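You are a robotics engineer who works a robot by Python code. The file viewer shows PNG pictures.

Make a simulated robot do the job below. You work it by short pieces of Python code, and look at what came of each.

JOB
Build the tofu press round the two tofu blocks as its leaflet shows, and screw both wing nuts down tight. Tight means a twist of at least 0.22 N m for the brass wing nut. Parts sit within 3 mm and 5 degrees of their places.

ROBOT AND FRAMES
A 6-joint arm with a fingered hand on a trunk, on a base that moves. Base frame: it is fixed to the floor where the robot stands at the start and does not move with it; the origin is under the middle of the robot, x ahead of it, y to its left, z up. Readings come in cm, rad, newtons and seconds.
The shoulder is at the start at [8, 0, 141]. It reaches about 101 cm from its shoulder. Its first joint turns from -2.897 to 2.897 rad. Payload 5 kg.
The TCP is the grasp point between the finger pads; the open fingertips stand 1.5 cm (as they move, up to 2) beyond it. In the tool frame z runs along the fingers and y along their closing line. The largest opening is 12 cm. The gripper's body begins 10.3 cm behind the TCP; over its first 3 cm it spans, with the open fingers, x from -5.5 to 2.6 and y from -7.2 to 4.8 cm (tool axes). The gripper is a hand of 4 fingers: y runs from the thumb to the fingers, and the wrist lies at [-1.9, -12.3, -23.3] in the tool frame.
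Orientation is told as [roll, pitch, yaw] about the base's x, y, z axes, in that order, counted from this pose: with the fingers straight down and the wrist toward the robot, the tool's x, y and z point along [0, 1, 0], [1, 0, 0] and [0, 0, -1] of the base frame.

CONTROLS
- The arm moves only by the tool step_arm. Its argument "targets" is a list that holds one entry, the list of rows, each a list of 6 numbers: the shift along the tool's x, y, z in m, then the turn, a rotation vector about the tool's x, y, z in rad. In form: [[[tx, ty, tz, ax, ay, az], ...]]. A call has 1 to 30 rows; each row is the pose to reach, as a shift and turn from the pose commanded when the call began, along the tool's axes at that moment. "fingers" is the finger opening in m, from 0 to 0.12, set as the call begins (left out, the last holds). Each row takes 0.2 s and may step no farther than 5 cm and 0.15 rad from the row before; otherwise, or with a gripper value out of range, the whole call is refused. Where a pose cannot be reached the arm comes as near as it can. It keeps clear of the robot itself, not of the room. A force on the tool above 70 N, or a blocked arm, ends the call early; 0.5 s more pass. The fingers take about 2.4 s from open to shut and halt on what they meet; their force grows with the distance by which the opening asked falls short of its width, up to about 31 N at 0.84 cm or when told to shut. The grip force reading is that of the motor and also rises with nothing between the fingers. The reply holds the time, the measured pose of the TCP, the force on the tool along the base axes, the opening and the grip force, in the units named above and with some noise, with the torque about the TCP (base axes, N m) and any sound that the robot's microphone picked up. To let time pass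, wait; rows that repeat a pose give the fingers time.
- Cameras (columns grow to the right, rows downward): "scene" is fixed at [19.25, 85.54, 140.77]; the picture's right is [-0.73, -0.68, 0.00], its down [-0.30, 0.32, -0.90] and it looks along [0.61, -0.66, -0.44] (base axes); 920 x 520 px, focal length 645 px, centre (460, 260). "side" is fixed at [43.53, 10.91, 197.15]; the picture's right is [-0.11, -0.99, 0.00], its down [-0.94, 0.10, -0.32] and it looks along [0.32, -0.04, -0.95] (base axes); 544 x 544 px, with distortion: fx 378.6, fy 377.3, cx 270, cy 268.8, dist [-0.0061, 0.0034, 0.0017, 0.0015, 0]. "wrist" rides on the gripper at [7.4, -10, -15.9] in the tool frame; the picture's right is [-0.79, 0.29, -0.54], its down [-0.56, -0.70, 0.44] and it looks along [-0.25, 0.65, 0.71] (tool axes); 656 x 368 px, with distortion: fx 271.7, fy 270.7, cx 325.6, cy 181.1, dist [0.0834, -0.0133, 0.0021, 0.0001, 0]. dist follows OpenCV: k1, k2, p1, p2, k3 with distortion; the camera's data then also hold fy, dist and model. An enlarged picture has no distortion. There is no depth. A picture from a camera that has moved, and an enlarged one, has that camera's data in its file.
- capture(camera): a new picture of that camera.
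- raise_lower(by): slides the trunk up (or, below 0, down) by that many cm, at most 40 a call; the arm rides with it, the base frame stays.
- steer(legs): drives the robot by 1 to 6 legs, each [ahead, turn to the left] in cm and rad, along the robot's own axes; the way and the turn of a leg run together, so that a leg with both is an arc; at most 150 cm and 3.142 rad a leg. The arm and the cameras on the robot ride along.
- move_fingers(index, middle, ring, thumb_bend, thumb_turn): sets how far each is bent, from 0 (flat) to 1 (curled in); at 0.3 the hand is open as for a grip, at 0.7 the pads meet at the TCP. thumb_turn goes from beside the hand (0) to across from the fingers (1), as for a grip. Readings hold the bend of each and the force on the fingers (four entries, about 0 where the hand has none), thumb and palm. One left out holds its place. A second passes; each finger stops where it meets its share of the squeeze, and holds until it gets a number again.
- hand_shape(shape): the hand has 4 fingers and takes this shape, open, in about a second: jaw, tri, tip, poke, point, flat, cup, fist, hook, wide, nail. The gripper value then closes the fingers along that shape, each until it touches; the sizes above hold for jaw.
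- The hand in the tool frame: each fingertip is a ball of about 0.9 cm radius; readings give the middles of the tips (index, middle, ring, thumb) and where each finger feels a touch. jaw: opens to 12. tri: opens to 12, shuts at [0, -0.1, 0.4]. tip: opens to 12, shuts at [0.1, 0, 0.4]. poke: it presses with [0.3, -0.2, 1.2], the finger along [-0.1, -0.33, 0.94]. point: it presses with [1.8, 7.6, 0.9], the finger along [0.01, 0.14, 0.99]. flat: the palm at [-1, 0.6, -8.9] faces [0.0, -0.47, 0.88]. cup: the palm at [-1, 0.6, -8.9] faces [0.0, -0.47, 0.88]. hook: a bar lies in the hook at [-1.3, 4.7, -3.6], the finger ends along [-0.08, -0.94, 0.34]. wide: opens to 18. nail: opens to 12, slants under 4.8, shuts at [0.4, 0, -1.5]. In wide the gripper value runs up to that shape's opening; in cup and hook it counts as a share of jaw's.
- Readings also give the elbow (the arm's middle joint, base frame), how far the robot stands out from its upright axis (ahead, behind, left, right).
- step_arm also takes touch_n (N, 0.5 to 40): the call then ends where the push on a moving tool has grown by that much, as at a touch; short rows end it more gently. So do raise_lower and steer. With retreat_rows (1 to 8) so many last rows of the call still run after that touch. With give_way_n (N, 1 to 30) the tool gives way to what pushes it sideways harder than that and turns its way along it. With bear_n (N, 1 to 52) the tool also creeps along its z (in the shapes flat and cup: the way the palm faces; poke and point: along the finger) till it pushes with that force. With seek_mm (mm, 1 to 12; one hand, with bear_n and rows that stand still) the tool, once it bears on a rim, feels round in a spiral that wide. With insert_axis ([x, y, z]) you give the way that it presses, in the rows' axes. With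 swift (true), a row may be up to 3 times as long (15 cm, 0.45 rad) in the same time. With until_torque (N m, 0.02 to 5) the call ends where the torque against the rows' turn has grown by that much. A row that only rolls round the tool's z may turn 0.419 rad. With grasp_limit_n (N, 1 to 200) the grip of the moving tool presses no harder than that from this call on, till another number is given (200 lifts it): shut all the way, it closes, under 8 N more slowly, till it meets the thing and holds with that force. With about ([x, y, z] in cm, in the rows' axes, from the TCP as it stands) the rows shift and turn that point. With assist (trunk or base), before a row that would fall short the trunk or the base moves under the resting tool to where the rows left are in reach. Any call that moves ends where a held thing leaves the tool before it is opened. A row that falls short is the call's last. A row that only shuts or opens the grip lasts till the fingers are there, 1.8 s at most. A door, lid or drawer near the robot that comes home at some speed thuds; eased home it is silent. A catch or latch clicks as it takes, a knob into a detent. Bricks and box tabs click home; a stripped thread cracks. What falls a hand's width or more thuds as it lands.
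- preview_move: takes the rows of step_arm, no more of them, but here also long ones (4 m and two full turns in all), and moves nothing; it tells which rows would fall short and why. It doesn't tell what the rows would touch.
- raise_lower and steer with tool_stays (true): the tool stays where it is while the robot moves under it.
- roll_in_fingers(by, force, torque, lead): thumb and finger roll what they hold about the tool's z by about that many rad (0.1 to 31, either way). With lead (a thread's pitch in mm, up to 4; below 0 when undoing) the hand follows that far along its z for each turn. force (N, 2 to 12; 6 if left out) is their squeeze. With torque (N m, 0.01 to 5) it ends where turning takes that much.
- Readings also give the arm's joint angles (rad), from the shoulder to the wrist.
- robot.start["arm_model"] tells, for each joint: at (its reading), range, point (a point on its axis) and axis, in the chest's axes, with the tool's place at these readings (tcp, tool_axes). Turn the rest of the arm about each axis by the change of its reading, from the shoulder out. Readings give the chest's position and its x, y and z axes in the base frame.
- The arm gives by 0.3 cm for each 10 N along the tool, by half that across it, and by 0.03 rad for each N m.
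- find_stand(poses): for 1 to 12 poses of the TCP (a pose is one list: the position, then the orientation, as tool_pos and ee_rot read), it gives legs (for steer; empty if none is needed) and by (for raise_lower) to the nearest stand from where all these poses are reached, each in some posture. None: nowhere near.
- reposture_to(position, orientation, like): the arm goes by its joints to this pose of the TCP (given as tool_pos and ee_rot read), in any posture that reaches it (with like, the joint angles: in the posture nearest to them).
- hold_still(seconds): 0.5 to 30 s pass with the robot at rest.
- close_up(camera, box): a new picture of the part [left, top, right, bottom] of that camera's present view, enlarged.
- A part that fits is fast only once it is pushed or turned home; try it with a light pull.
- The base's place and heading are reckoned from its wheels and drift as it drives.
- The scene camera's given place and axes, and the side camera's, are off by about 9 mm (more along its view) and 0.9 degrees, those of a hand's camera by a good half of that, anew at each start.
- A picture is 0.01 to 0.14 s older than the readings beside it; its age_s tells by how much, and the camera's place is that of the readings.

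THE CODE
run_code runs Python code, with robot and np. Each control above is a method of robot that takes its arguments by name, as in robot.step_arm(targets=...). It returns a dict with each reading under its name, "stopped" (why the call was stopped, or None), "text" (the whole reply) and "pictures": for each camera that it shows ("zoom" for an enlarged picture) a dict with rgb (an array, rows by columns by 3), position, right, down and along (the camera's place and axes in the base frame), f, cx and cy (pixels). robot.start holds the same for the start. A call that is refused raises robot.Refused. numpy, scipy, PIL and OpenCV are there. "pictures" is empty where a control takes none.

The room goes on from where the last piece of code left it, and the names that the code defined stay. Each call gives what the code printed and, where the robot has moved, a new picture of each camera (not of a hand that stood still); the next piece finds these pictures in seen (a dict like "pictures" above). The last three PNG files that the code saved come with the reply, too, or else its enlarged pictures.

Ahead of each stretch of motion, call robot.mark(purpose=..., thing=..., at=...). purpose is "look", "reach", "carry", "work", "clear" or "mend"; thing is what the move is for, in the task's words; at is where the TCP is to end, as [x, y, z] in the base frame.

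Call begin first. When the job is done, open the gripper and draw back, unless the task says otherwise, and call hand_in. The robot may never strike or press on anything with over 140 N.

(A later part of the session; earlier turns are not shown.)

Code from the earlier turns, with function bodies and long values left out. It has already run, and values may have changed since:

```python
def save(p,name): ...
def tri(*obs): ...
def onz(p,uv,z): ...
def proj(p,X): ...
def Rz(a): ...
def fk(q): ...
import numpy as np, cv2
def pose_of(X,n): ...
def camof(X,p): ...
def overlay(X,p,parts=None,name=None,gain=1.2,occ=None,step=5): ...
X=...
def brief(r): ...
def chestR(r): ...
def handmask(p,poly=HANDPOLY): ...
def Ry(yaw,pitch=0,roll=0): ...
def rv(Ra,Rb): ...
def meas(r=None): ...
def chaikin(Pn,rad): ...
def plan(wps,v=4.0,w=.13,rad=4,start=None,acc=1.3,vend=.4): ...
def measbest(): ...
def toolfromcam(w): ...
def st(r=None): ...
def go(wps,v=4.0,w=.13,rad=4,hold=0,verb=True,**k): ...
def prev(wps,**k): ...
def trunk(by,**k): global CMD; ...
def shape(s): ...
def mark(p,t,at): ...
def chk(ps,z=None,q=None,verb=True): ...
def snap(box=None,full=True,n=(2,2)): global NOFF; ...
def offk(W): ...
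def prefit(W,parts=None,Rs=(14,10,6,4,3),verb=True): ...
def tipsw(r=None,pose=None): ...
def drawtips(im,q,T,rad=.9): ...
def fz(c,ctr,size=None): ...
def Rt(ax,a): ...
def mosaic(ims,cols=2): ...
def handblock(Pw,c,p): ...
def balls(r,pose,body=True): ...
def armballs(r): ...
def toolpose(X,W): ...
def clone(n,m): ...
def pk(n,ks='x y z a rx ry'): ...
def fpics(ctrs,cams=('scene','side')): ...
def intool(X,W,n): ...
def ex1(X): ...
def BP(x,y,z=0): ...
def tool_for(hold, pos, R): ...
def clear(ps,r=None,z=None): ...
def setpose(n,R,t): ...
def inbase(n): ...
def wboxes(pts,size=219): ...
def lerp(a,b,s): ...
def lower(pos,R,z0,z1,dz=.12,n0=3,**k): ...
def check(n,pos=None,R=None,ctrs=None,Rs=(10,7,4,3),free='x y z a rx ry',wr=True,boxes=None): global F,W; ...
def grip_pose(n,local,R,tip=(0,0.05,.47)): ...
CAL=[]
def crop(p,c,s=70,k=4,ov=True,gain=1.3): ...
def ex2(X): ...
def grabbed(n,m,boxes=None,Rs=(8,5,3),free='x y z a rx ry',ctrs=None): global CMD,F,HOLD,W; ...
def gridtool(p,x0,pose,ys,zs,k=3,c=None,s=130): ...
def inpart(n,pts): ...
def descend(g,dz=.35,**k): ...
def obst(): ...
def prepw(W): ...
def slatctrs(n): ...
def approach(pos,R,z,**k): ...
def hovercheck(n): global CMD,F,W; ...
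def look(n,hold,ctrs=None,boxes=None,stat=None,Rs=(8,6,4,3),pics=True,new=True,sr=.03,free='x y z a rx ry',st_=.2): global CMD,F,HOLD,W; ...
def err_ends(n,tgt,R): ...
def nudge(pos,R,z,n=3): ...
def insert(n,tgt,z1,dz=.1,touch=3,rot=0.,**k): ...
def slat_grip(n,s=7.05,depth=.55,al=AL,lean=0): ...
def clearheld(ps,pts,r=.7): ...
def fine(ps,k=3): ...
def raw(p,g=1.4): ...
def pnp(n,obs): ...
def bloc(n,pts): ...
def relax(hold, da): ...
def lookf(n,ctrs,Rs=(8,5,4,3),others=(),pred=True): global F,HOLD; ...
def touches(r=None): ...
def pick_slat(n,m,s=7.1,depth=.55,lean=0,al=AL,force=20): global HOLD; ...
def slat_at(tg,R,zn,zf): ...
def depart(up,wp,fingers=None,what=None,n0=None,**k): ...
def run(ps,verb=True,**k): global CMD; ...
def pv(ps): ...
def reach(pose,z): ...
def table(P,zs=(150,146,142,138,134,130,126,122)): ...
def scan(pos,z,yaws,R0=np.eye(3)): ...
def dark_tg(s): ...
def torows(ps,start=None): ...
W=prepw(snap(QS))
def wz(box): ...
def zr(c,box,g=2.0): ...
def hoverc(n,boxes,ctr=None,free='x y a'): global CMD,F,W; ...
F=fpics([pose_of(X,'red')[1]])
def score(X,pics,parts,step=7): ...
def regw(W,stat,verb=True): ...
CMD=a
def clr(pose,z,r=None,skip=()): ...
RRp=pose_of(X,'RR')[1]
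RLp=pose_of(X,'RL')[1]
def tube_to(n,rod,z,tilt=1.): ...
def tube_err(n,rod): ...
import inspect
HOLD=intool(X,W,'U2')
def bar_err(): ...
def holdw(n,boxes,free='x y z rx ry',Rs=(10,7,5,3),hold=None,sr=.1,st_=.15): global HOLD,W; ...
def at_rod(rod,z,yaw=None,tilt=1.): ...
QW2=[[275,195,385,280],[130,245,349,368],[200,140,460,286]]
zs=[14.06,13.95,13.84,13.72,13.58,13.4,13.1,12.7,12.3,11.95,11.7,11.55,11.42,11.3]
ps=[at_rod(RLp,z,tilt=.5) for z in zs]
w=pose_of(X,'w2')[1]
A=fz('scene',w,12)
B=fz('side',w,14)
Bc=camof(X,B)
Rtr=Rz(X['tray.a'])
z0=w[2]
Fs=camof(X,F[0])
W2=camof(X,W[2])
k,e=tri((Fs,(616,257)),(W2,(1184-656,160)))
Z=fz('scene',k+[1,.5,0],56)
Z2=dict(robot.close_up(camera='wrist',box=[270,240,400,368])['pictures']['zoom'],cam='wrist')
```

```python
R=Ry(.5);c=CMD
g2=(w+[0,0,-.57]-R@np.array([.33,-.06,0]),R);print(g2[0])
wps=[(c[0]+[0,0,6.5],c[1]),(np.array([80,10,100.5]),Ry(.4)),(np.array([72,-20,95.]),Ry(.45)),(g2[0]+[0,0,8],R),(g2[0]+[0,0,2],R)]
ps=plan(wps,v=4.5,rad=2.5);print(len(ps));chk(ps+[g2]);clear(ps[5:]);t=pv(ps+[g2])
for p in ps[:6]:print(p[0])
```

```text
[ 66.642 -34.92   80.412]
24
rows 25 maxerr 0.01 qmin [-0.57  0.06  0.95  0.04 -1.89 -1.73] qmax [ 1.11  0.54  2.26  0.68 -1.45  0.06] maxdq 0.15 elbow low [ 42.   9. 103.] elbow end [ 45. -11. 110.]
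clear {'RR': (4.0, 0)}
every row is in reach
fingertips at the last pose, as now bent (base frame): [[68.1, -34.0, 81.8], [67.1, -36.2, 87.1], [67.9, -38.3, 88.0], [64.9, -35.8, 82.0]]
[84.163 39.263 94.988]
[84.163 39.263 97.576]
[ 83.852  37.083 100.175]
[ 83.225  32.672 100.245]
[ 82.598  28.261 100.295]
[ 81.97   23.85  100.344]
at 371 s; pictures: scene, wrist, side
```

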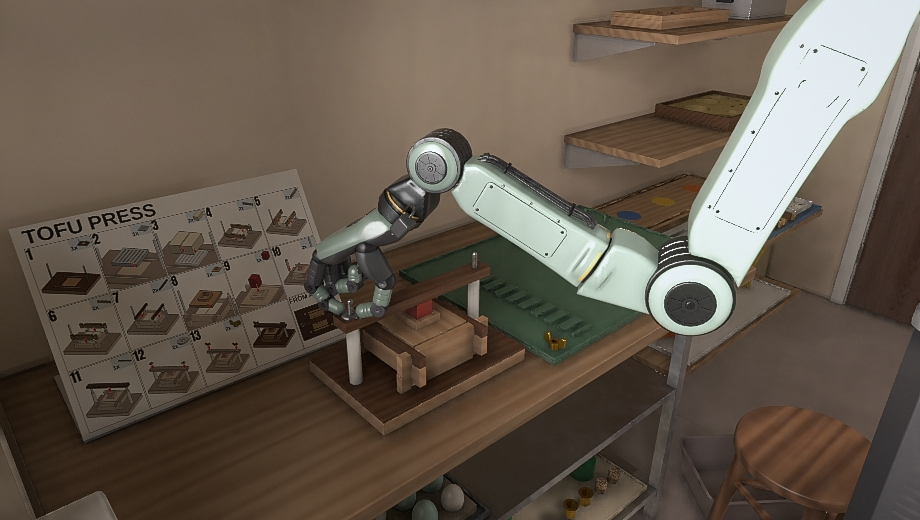

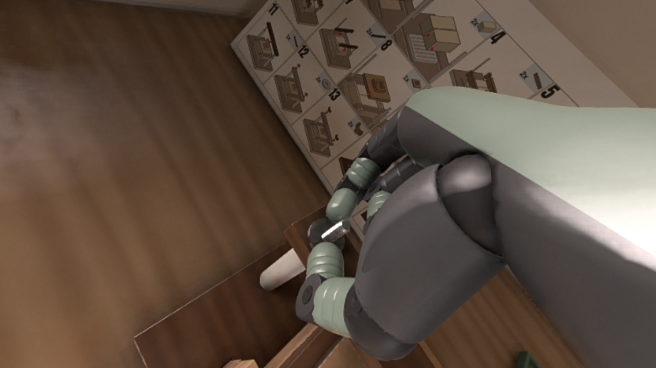

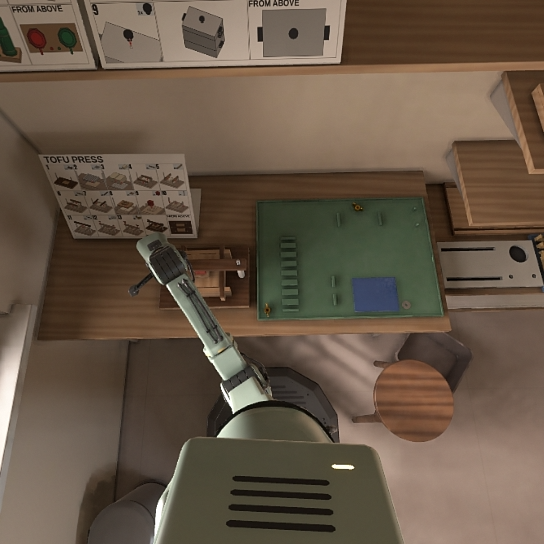

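```python
mark('clear','washer',CMD[0]);run([CMD],fingers=.030)
setpose('W1',np.eye(3),RLp+[0,0,11.35])
mark('reach','washer',g2[0]);run(ps)
QW=[[260,195,400,284],[200,140,460,286]]
hoverc('w2',QW,ctr=w,free='x y')
save(raw(fz('scene',RLp+[0,0,12],70)),'b.png')
```

```text
stop None t 372.7 pos [84.14, 39.1, 93.61] rot [0.072, 0.002, 0.447] F [0.0, 0.5, -0.3] M [-0.01, -0.01, 0.0] w 2.95 grip 0.1 [0.1, 0.0, 0.0, 0.0, 0.1, 0.0] 
  tips [[0.31, 2.37, -1.37], [-1.08, -0.36, -5.63], [-3.36, -0.87, -6.57], [0.27, -2.48, -1.56]] q [-0.564, 0.18, 0.0, 1.883, 0.049, -1.417, 0.049] trunk 143.45 ['mean force: [0.06, -0.1, 0.13]', "joints allow a turn about the tool's z of: [1.396, -1.92]"]
stop None t 377.8 pos [66.73, -35.08, 82.43] rot [0.003, 0.001, 0.502] F [0.3, 0.0, -0.1] M [-0.02, 0.02, -0.02] w 2.93 grip 0.0 [0.0, 0.0, 0.1, 0.0, 0.0, 0.0] 
  tips [[0.31, 2.37, -1.37], [-1.08, -0.36, -5.63], [-3.32, -0.79, -6.51], [0.27, -2.48, -1.56]] q [1.107, 0.532, 0.0, 1.018, 0.641, -1.637, -1.695] trunk 143.45 ["joints allow a turn about the tool's z of: [4.014, -0.698]"]
reg 0.616 [np.float64(-0.094), np.float64(-0.013), np.float64(0.049), np.float64(0.0), np.float64(-0.0), np.float64(0.0)]
n 214 med 0.39 inl 0.96
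part moved [-0.  0.  0.] 0
tool [ 66.669 -35.166  82.488] [0.    0.001 0.5  ] cmd [ 66.642 -34.92   82.412] [0.  0.  0.5]
[[ 2.17   0.902  2.874]
 [ 0.444 -1.626  7.136]
 [ 1.142 -3.797  8.016]
 [-2.067 -1.459  3.068]]
at 378 s; pictures: scene, wrist, side, a.png, c.png, b.png
```

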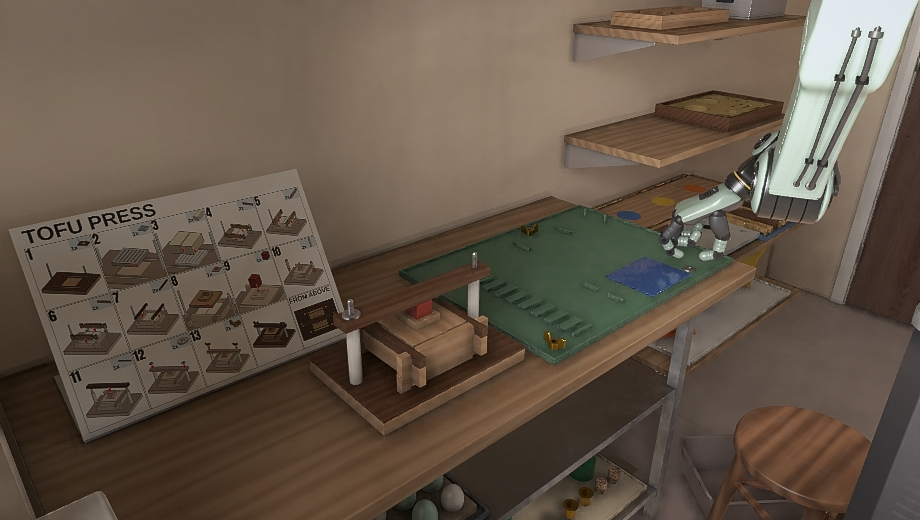

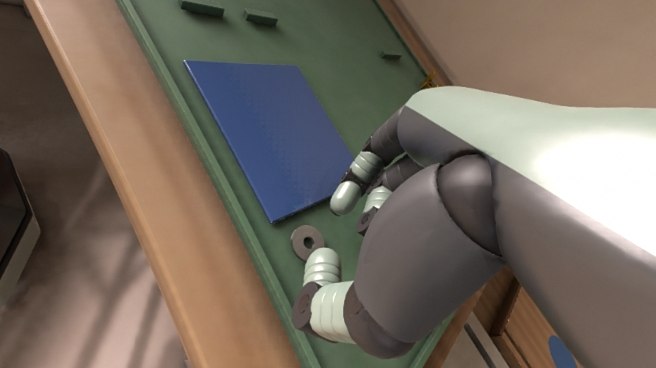

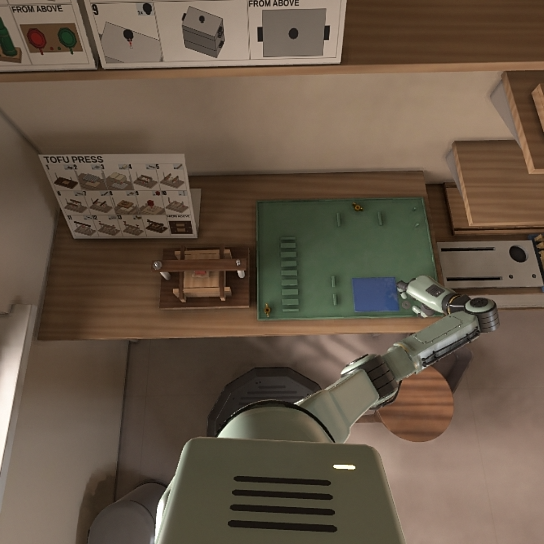

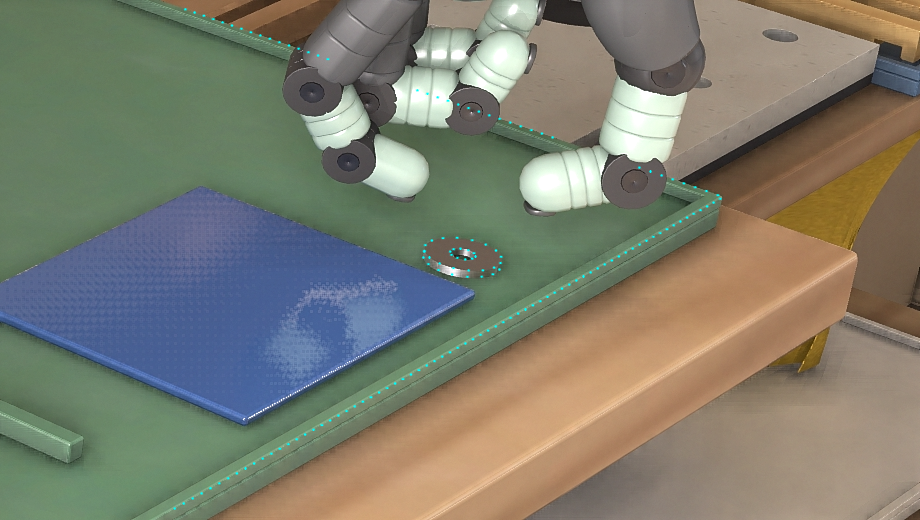

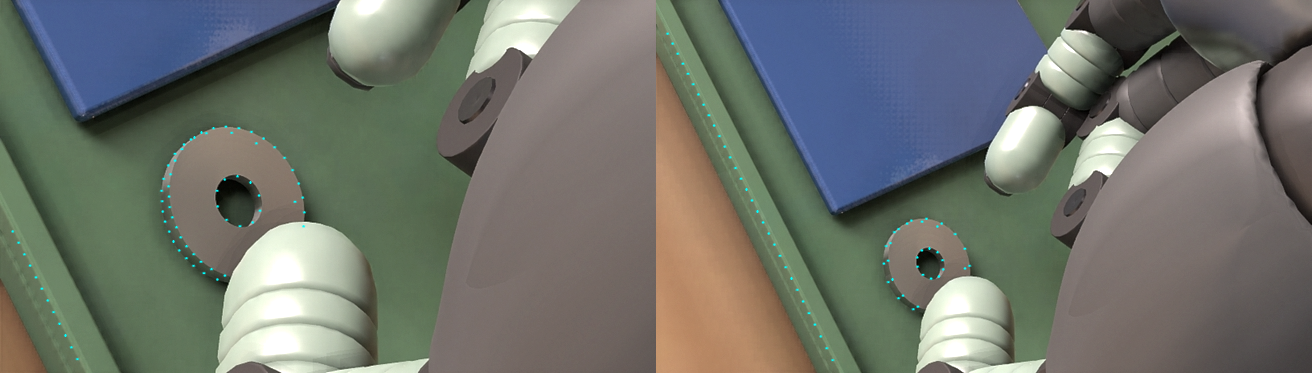

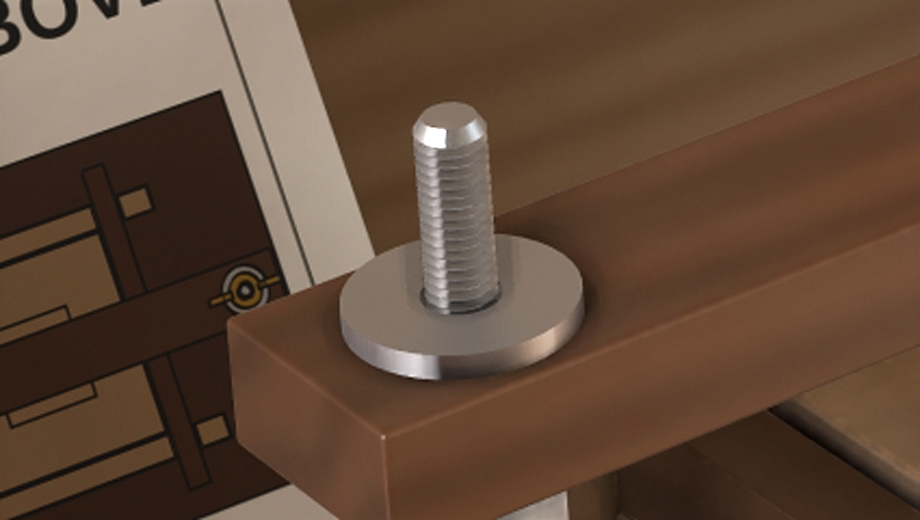

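```python
g2=(w+[0,0,-.57]-R@np.array([.32,-.05,0]),R)
run([(g2[0]+[0,0,z],R) for z in(1.5,.9,.55,.4)])
hoverc('w2',QW,ctr=w,free='x y')
```

```text
stop None t 378.8 pos [66.81, -34.78, 80.77] rot [0.0, 0.0, 0.501] F [0.6, -0.4, 0.3] M [-0.02, -0.02, -0.02] w 2.93 grip 0.1 [0.0, 0.0, 0.0, 0.1, 0.1, 0.1] 
  tips [[0.31, 2.37, -1.37], [-1.08, -0.36, -5.63], [-3.32, -0.79, -6.51], [0.27, -2.48, -1.56]] q [1.105, 0.534, 0.0, 0.965, 0.639, -1.595, -1.723] trunk 143.45 ["joints allow a turn about the tool's z of: [3.84, -0.524]"]
reg 0.604 [np.float64(0.014), np.float64(0.04), np.float64(0.074), np.float64(0.0), np.float64(-0.001), np.float64(-0.0)]
n 220 med 0.36 inl 0.94
part moved [-0.001  0.001  0.   ] 0
tool [ 66.68  -34.929  80.778] [-0.001  0.001  0.501] cmd [ 66.628 -34.916  80.812] [0.  0.  0.5]
[[ 2.181  1.14   1.162]
 [ 0.458 -1.384  5.428]
 [ 1.158 -3.554  6.31 ]
 [-2.054 -1.224  1.36 ]]
at 379 s; pictures: scene, wrist, side, a.png, c.png
```

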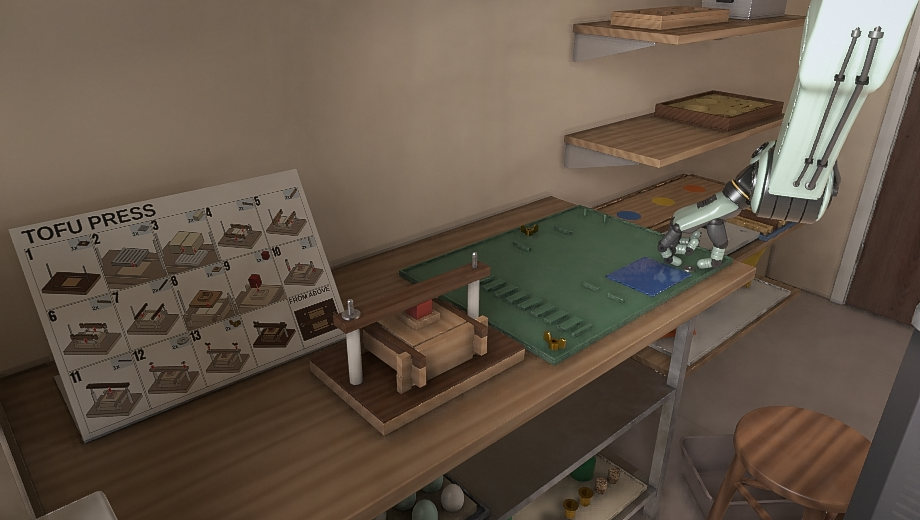

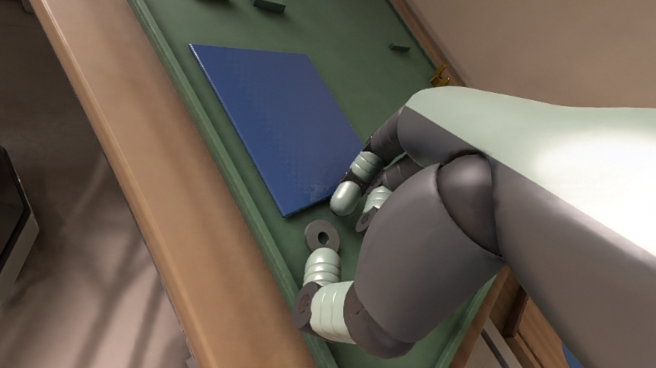

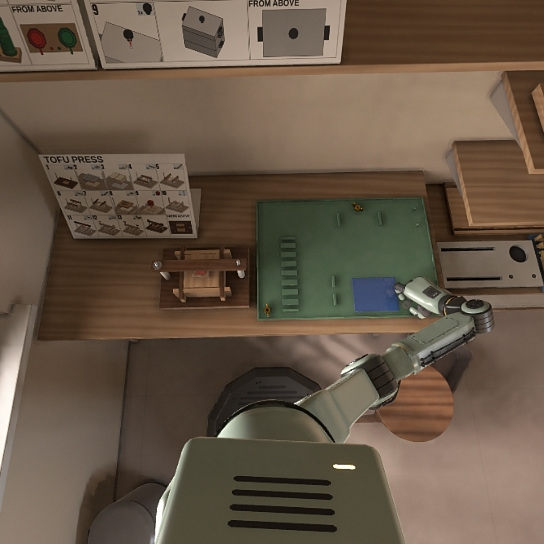

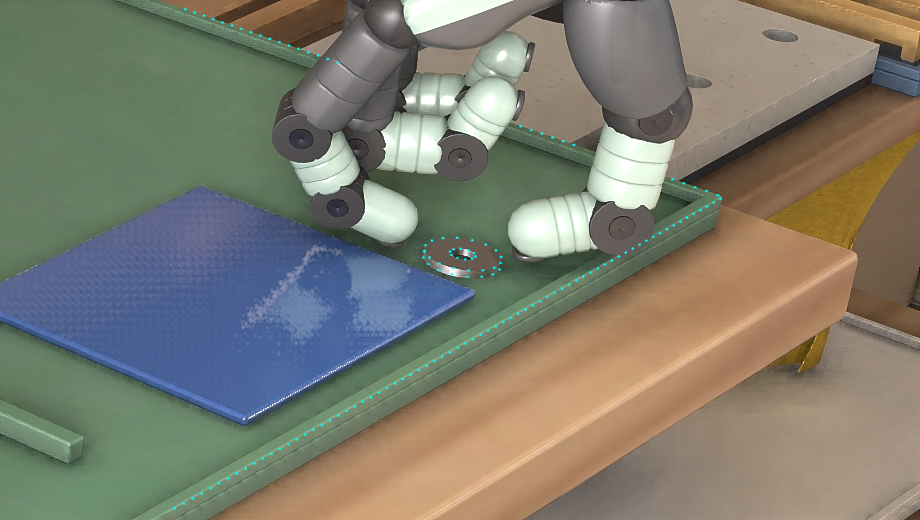

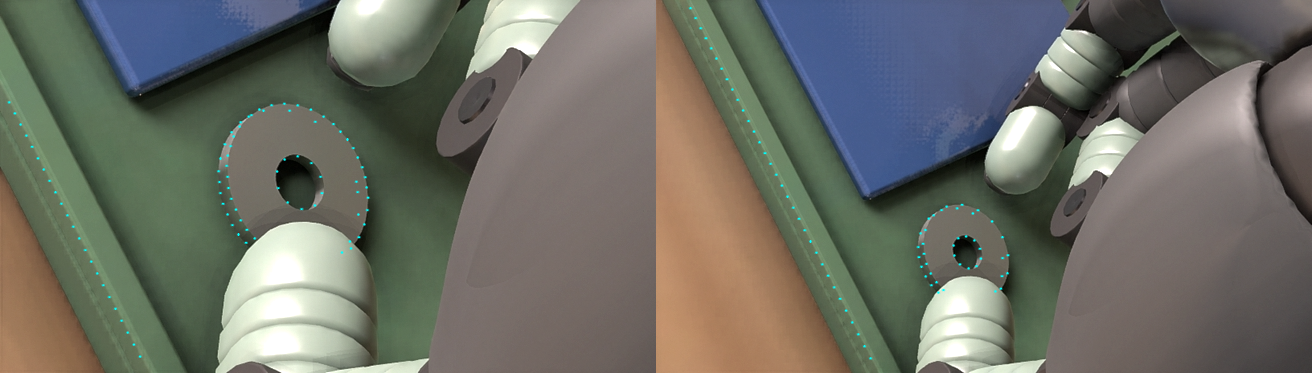

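```python
c=CMD
r=run([c]*6,bear_n=3)
ff=r['finger forces']
if ff[0]+ff[4]>1.5 and 'touch' in r:
    r=run([CMD]*3,fingers=0,grasp_limit_n=5,bear_n=3)
save(raw(fz('scene',w+[0,0,.5],80),1.2),'a.png')
save(robot.close_up(camera='wrist',box=[270,185,390,275])['pictures']['zoom']['rgb'],'b.png')
```

```text
stop None t 380.2 pos [66.78, -34.9, 80.25] rot [0.001, 0.0, 0.503] F [0.2, -0.4, 2.5] M [0.0, -0.01, 0.0] w 2.96 grip 0.1 [1.3, 0.0, 0.0, 0.1, 0.6, 0.1] 
  tips [[0.44, 2.46, -1.47], [-1.08, -0.36, -5.63], [-3.32, -0.79, -6.51], [0.27, -2.48, -1.56]] q [1.105, 0.538, 0.0, 0.942, 0.639, -1.581, -1.735] trunk 143.45 ['mean force: [0.15, 0.12, 0.81]', 'touch: [[0.84, 1.93, -0.6], -, -, [0.33, -4.23, -1.09]]', "joints allow a turn about the tool's z of: [3.84, -0.524]"]
stop None t 381.5 pos [66.89, -34.76, 80.22] rot [0.001, 0.0, 0.503] F [-0.3, 1.2, 2.4] M [0.03, 0.03, -0.03] w 1.87 grip 4.7 [4.6, 0.0, 0.1, 0.0, 3.3, 0.0] 
  tips [[0.39, 1.67, -1.52], [-1.06, -0.42, -5.96], [-3.2, -0.84, -7.02], [0.29, -1.98, -1.74]] q [1.105, 0.538, 0.0, 0.942, 0.639, -1.58, -1.733] trunk 143.45 ['mean force: [1.0, 0.23, 2.53]', 'touch: [[0.42, 1.01, -0.61], -, -, [0.42, -1.21, -0.82]]', "joints allow a turn about the tool's z of: [3.84, -0.524]"]
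at 382 s; pictures: scene, wrist, side, a.png, b.png
```

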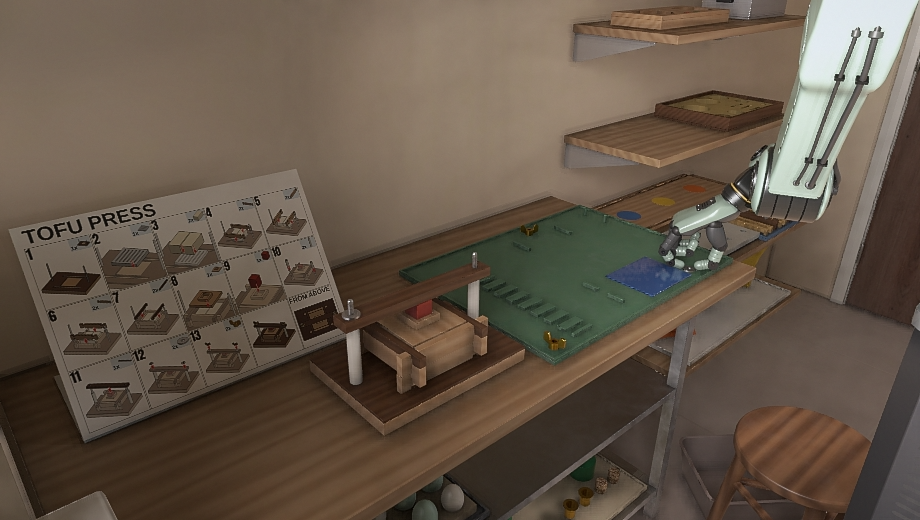

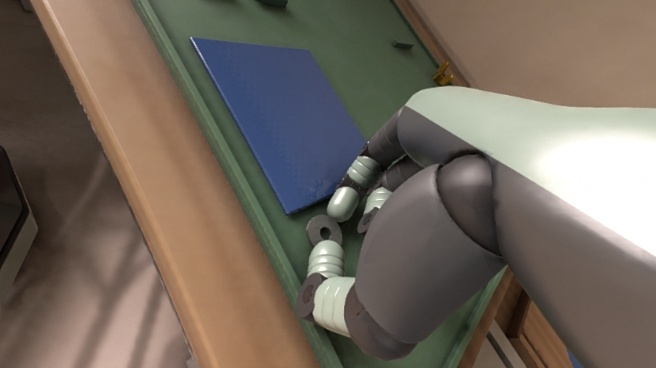

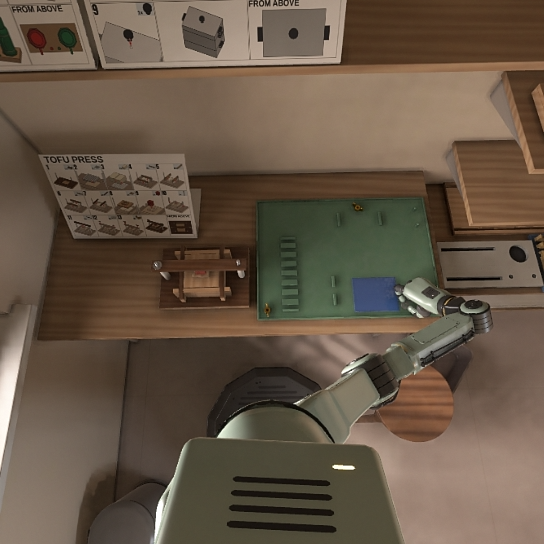

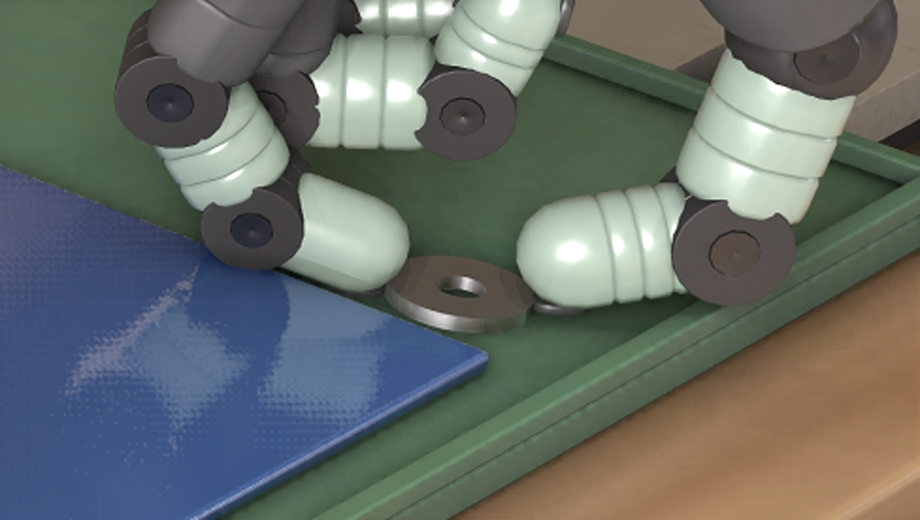

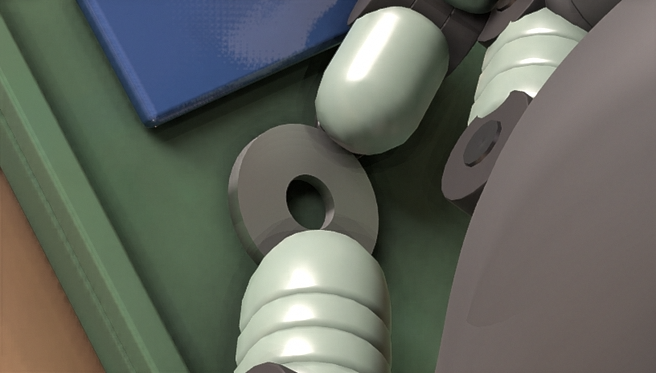

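```python
clone('w2','W2')
QW=[[275,195,385,280],[200,140,460,286]]
holdw('W2',QW,hold=(np.array([.4,-.12,-.62]),np.diag([1,-1,-1.])),st_=.08)
mark('carry','washer',RRp+[0,0,11]);c=CMD
r=run([(c[0]+[0,0,z],c[1]) for z in(.4,1.0,1.8)])
holdw('W2',QW)
save(raw(fz('scene',w+[0,0,1.5],80),1.2),'a.png')
```

```text
n 150 med 0.46 inl 0.93
hold [ 0.517  0.014 -0.681] axis in tool [ 0.002 -0.005 -1.   ] shift [ 0.117  0.134 -0.061] sd [0.048 0.009 0.059 0.021 0.014]
stop None t 382.6 pos [66.81, -34.86, 81.78] rot [0.001, 0.002, 0.5] F [0.2, -0.1, -0.6] M [-0.02, -0.03, -0.03] w 1.71 grip 2.6 [2.7, 0.0, 0.0, 0.1, 2.7, 0.1] 
  tips [[0.44, 1.69, -1.4], [-1.13, -0.4, -6.4], [-3.34, -0.74, -7.3], [0.35, -2.01, -1.65]] q [1.105, 0.525, 0.0, 1.016, 0.639, -1.627, -1.7] trunk 143.45 ['touch: [[0.17, 0.96, -0.69], -, -, [0.31, -1.39, -0.71]]', "joints allow a turn about the tool's z of: [3.84, -0.698]"]
n 154 med 0.5 inl 0.94
hold [ 0.54  -0.058 -0.651] axis in tool [ 0.003 -0.023 -1.   ] shift [ 0.023 -0.072  0.03 ] sd [0.073 0.009 0.091 0.024 0.02 ]
at 383 s; pictures: scene, wrist, side, c.png, a.png
```

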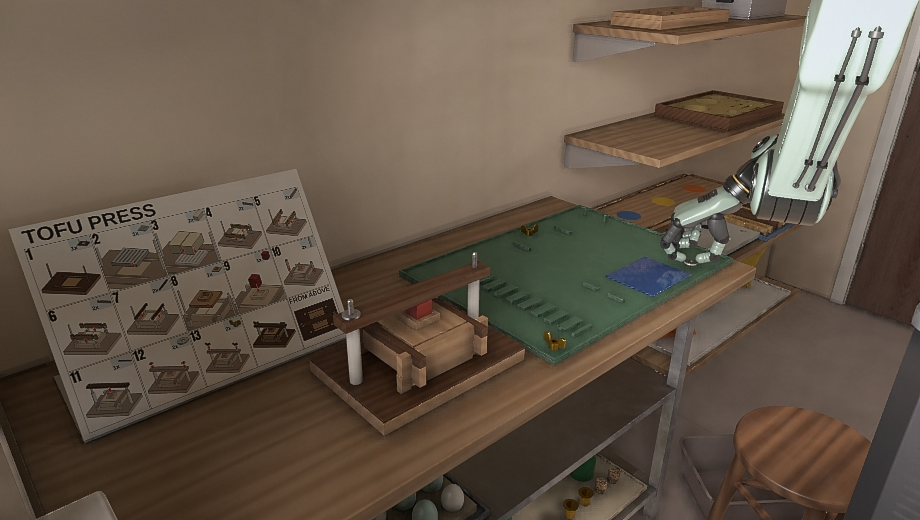

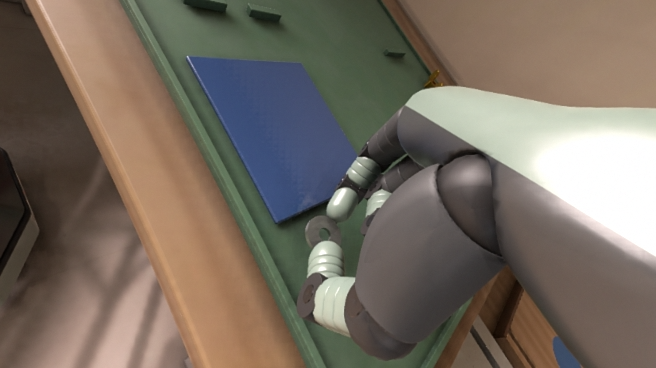

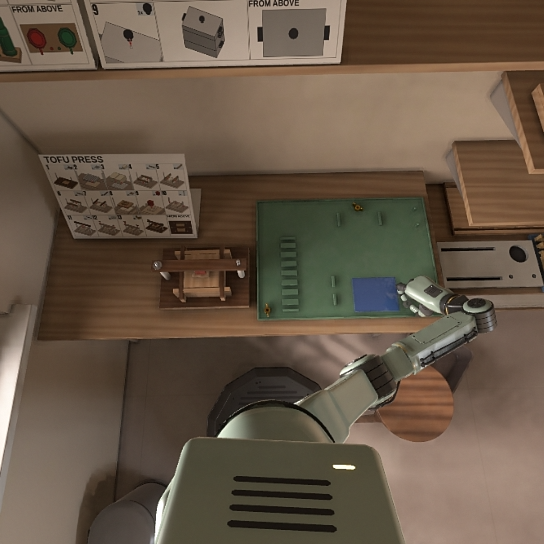

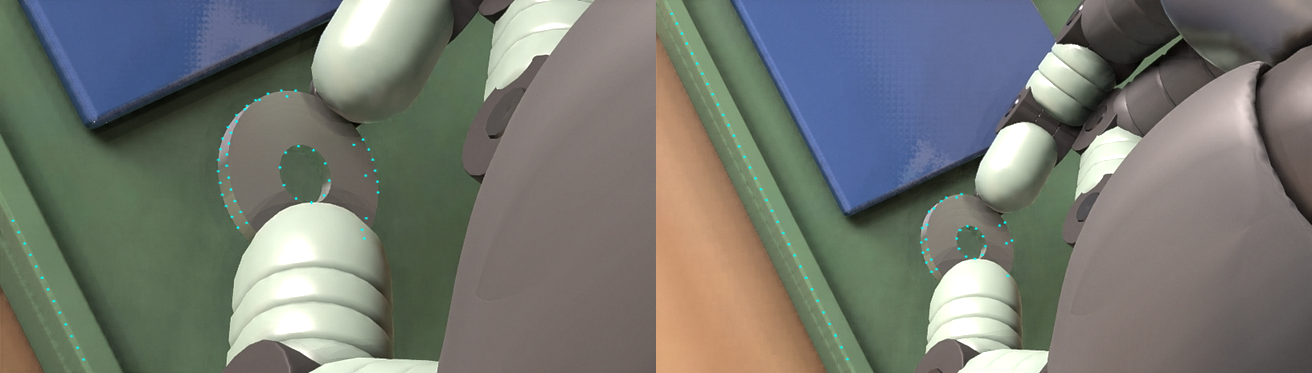

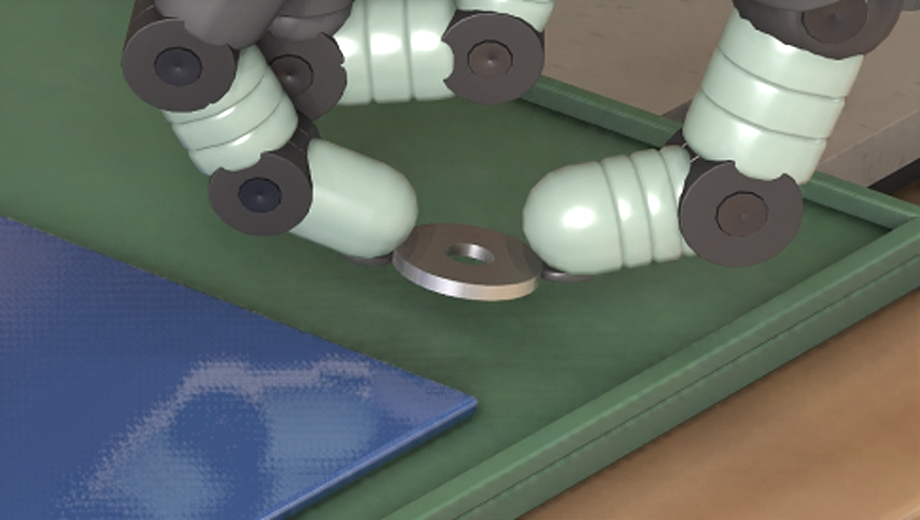

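```python
hov=at_rod(RRp,X['rodH']+1.0,yaw=.5,tilt=0);c=CMD
wps=[(c[0]+[0,0,5],c[1]),(np.array([76,-8,97.5]),Ry(.5)),(hov[0]+[0,0,3],hov[1]),hov]
ps=plan(wps,v=3.3,rad=3,acc=.8,vend=.3);print(len(ps));clear(ps[:-4]);t=pv(ps);assert 'every row' in t
run(ps)
QW2=[[275,195,385,280],[130,245,349,368],[200,140,460,286]]
look('W2',HOLD,boxes=QW2,ctrs=[RRp+[0,0,14]],Rs=(10,7,5,3),sr=.05,free='x y z rx ry',st_=.15);tube_err('W2',RRp)
```

```text
24
clear {'RR': (3.6, 0)}
every row is in reach
fingertips at the last pose, as now bent (base frame): [[83.2, 16.6, 98.3], [82.0, 14.3, 103.3], [82.8, 12.2, 104.2], [80.0, 14.7, 98.5]]
stop None t 387.7 pos [81.86, 15.49, 96.88] rot [0.0, 0.003, 0.504] F [0.1, -0.4, 0.0] M [0.01, -0.04, -0.02] w 1.62 grip 3.3 [3.0, 0.0, 0.2, 0.1, 3.1, 0.0] 
  tips [[0.44, 1.69, -1.4], [-1.13, -0.4, -6.4], [-3.34, -0.74, -7.3], [0.35, -2.01, -1.65]] q [-0.002, 0.058, 0.0, 2.152, 0.347, -1.649, -0.473] trunk 143.45 ['touch: [[0.12, 1.13, -0.75], -, -, [0.0, -1.26, -0.67]]', "joints allow a turn about the tool's z of: [1.571, -0.873]"]
n 1948 med 0.32 inl 0.94
o99.0=0.186  o99.1=0.009  o99.2=0.124  o99.3=-0.000  o99.4=-0.001  o99.5=-0.001
tool [81.85  15.399 96.923] [-0.001  0.     0.5  ] cmd [82.051 15.37  97.127] [0.  0.  0.5]
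hold shift [ 0.049 -0.066 -0.077] [0.017 0.011 0.001]
first [ -0.285 -11.793  14.749] [-0.005  0.018  2.166]
in base [ -0.292 -11.79   14.747] [-0.005  0.015  2.166] sd [0.022 0.014 0.023 0.017 0.015]
fixed only: d [-0.002  0.012  0.01 ] 0.0 sd [0.05  0.045 0.032 0.021 0.022]
foot [-0.282  0.04  14.747] axis [-0.012  0.011]
at 388 s; pictures: scene, wrist, side, a.png, c.png
```

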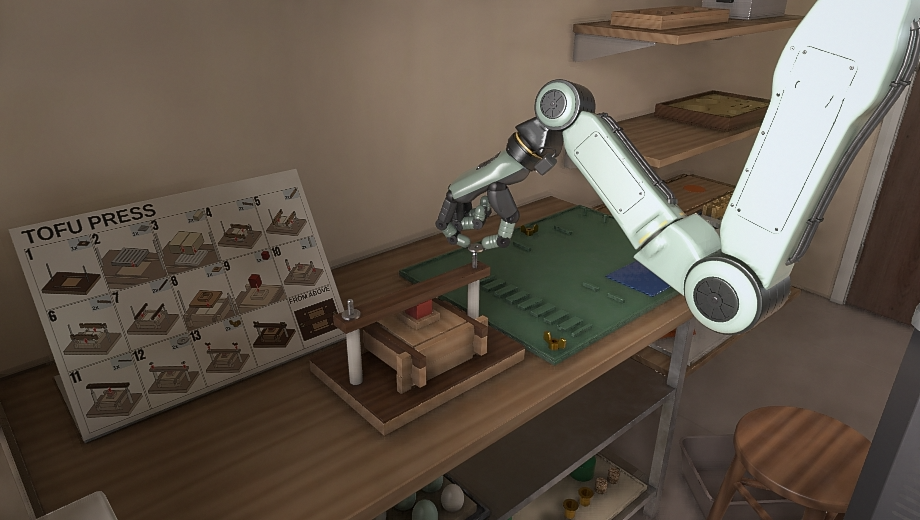

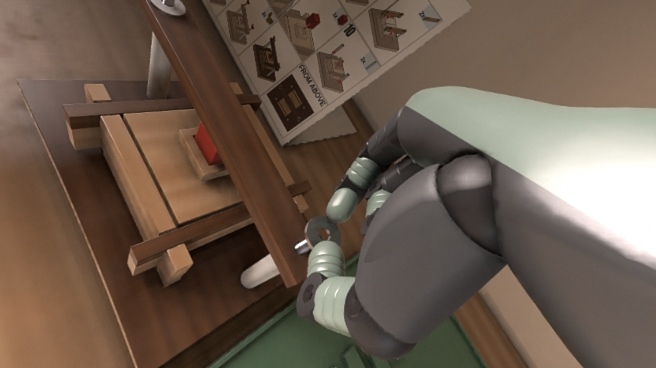

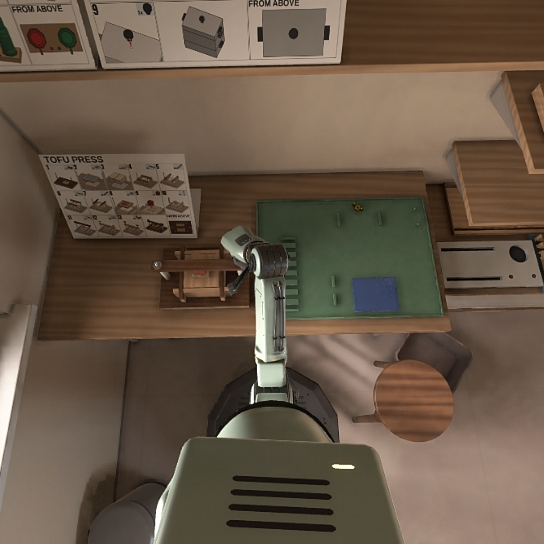

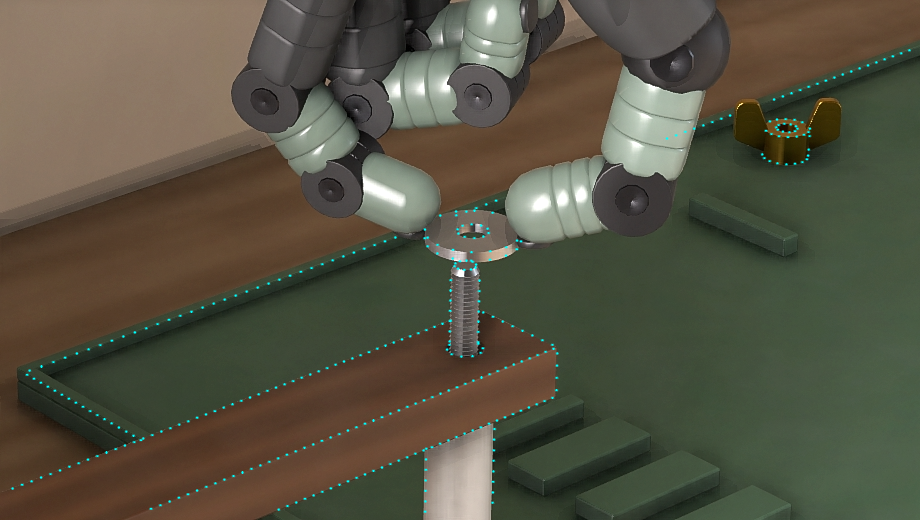

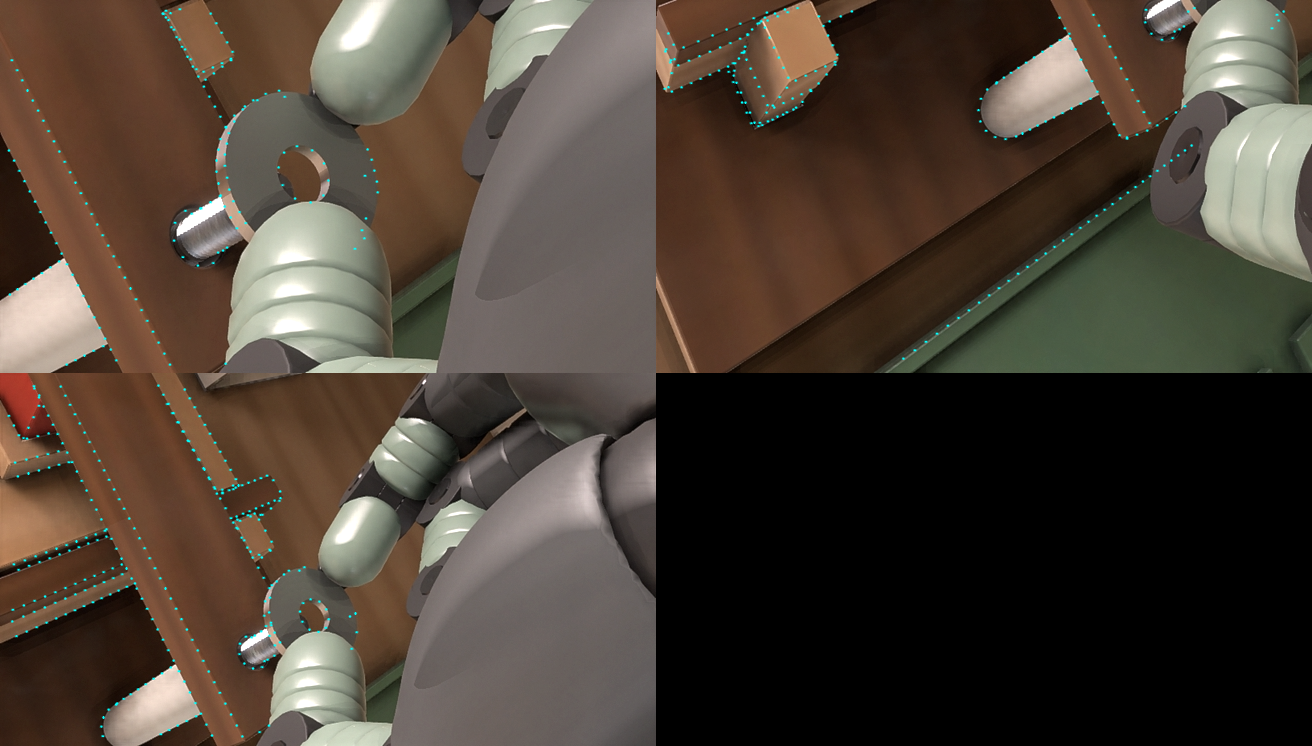

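```python
a=at_rod(RRp,X['rodH']+.28,tilt=0)
ps=plan([(a[0]+[0,0,.25],a[1]),a],v=.3,w=.025,rad=.1,acc=.3,vend=.15);print(len(ps))
run(ps)
look('W2',HOLD,boxes=QW2,ctrs=[RRp+[0,0,14]],Rs=(7,5,3),sr=.05,free='x y z rx ry',st_=.15);tube_err('W2',RRp)
```

```text
3
stop None t 388.6 pos [82.07, 15.32, 96.25] rot [0.0, 0.003, 0.504] F [-0.3, -0.6, 0.0] M [0.03, 0.01, 0.04] w 1.62 grip 3.1 [3.0, 0.1, 0.1, 0.0, 3.1, 0.0] 
  tips [[0.44, 1.69, -1.4], [-1.13, -0.4, -6.4], [-3.34, -0.74, -7.3], [0.35, -2.01, -1.65]] q [0.0, 0.058, 0.0, 2.135, 0.349, -1.632, -0.482] trunk 143.45 ['touch: [[0.18, 1.13, -0.66], -, -, [0.05, -1.3, -0.68]]', "joints allow a turn about the tool's z of: [1.571, -0.873]"]
n 1880 med 0.31 inl 0.94
o100.0=0.049  o100.1=0.111  o100.2=0.045  o100.3=0.000  o100.4=-0.001  o100.5=-0.001
tool [82.098 15.35  96.32 ] [-0.001  0.     0.5  ] cmd [82.133 15.359 96.33 ] [-0.001  0.     0.5  ]
hold shift [ 0.002 -0.021 -0.01 ] [0.017 0.007 0.001]
first [ -0.049 -11.824  14.153] [0.01  0.022 2.167]
in base [ -0.059 -11.825  14.155] [0.012 0.022 2.167] sd [0.021 0.013 0.021 0.015 0.013]
fixed only: d [-0.003  0.024  0.013] 0.0 sd [0.054 0.046 0.031 0.021 0.024]
foot [-0.054 -0.016 14.155] axis [-0.     0.025]
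at 389 s; pictures: scene, wrist, side, a.png, c.png
```

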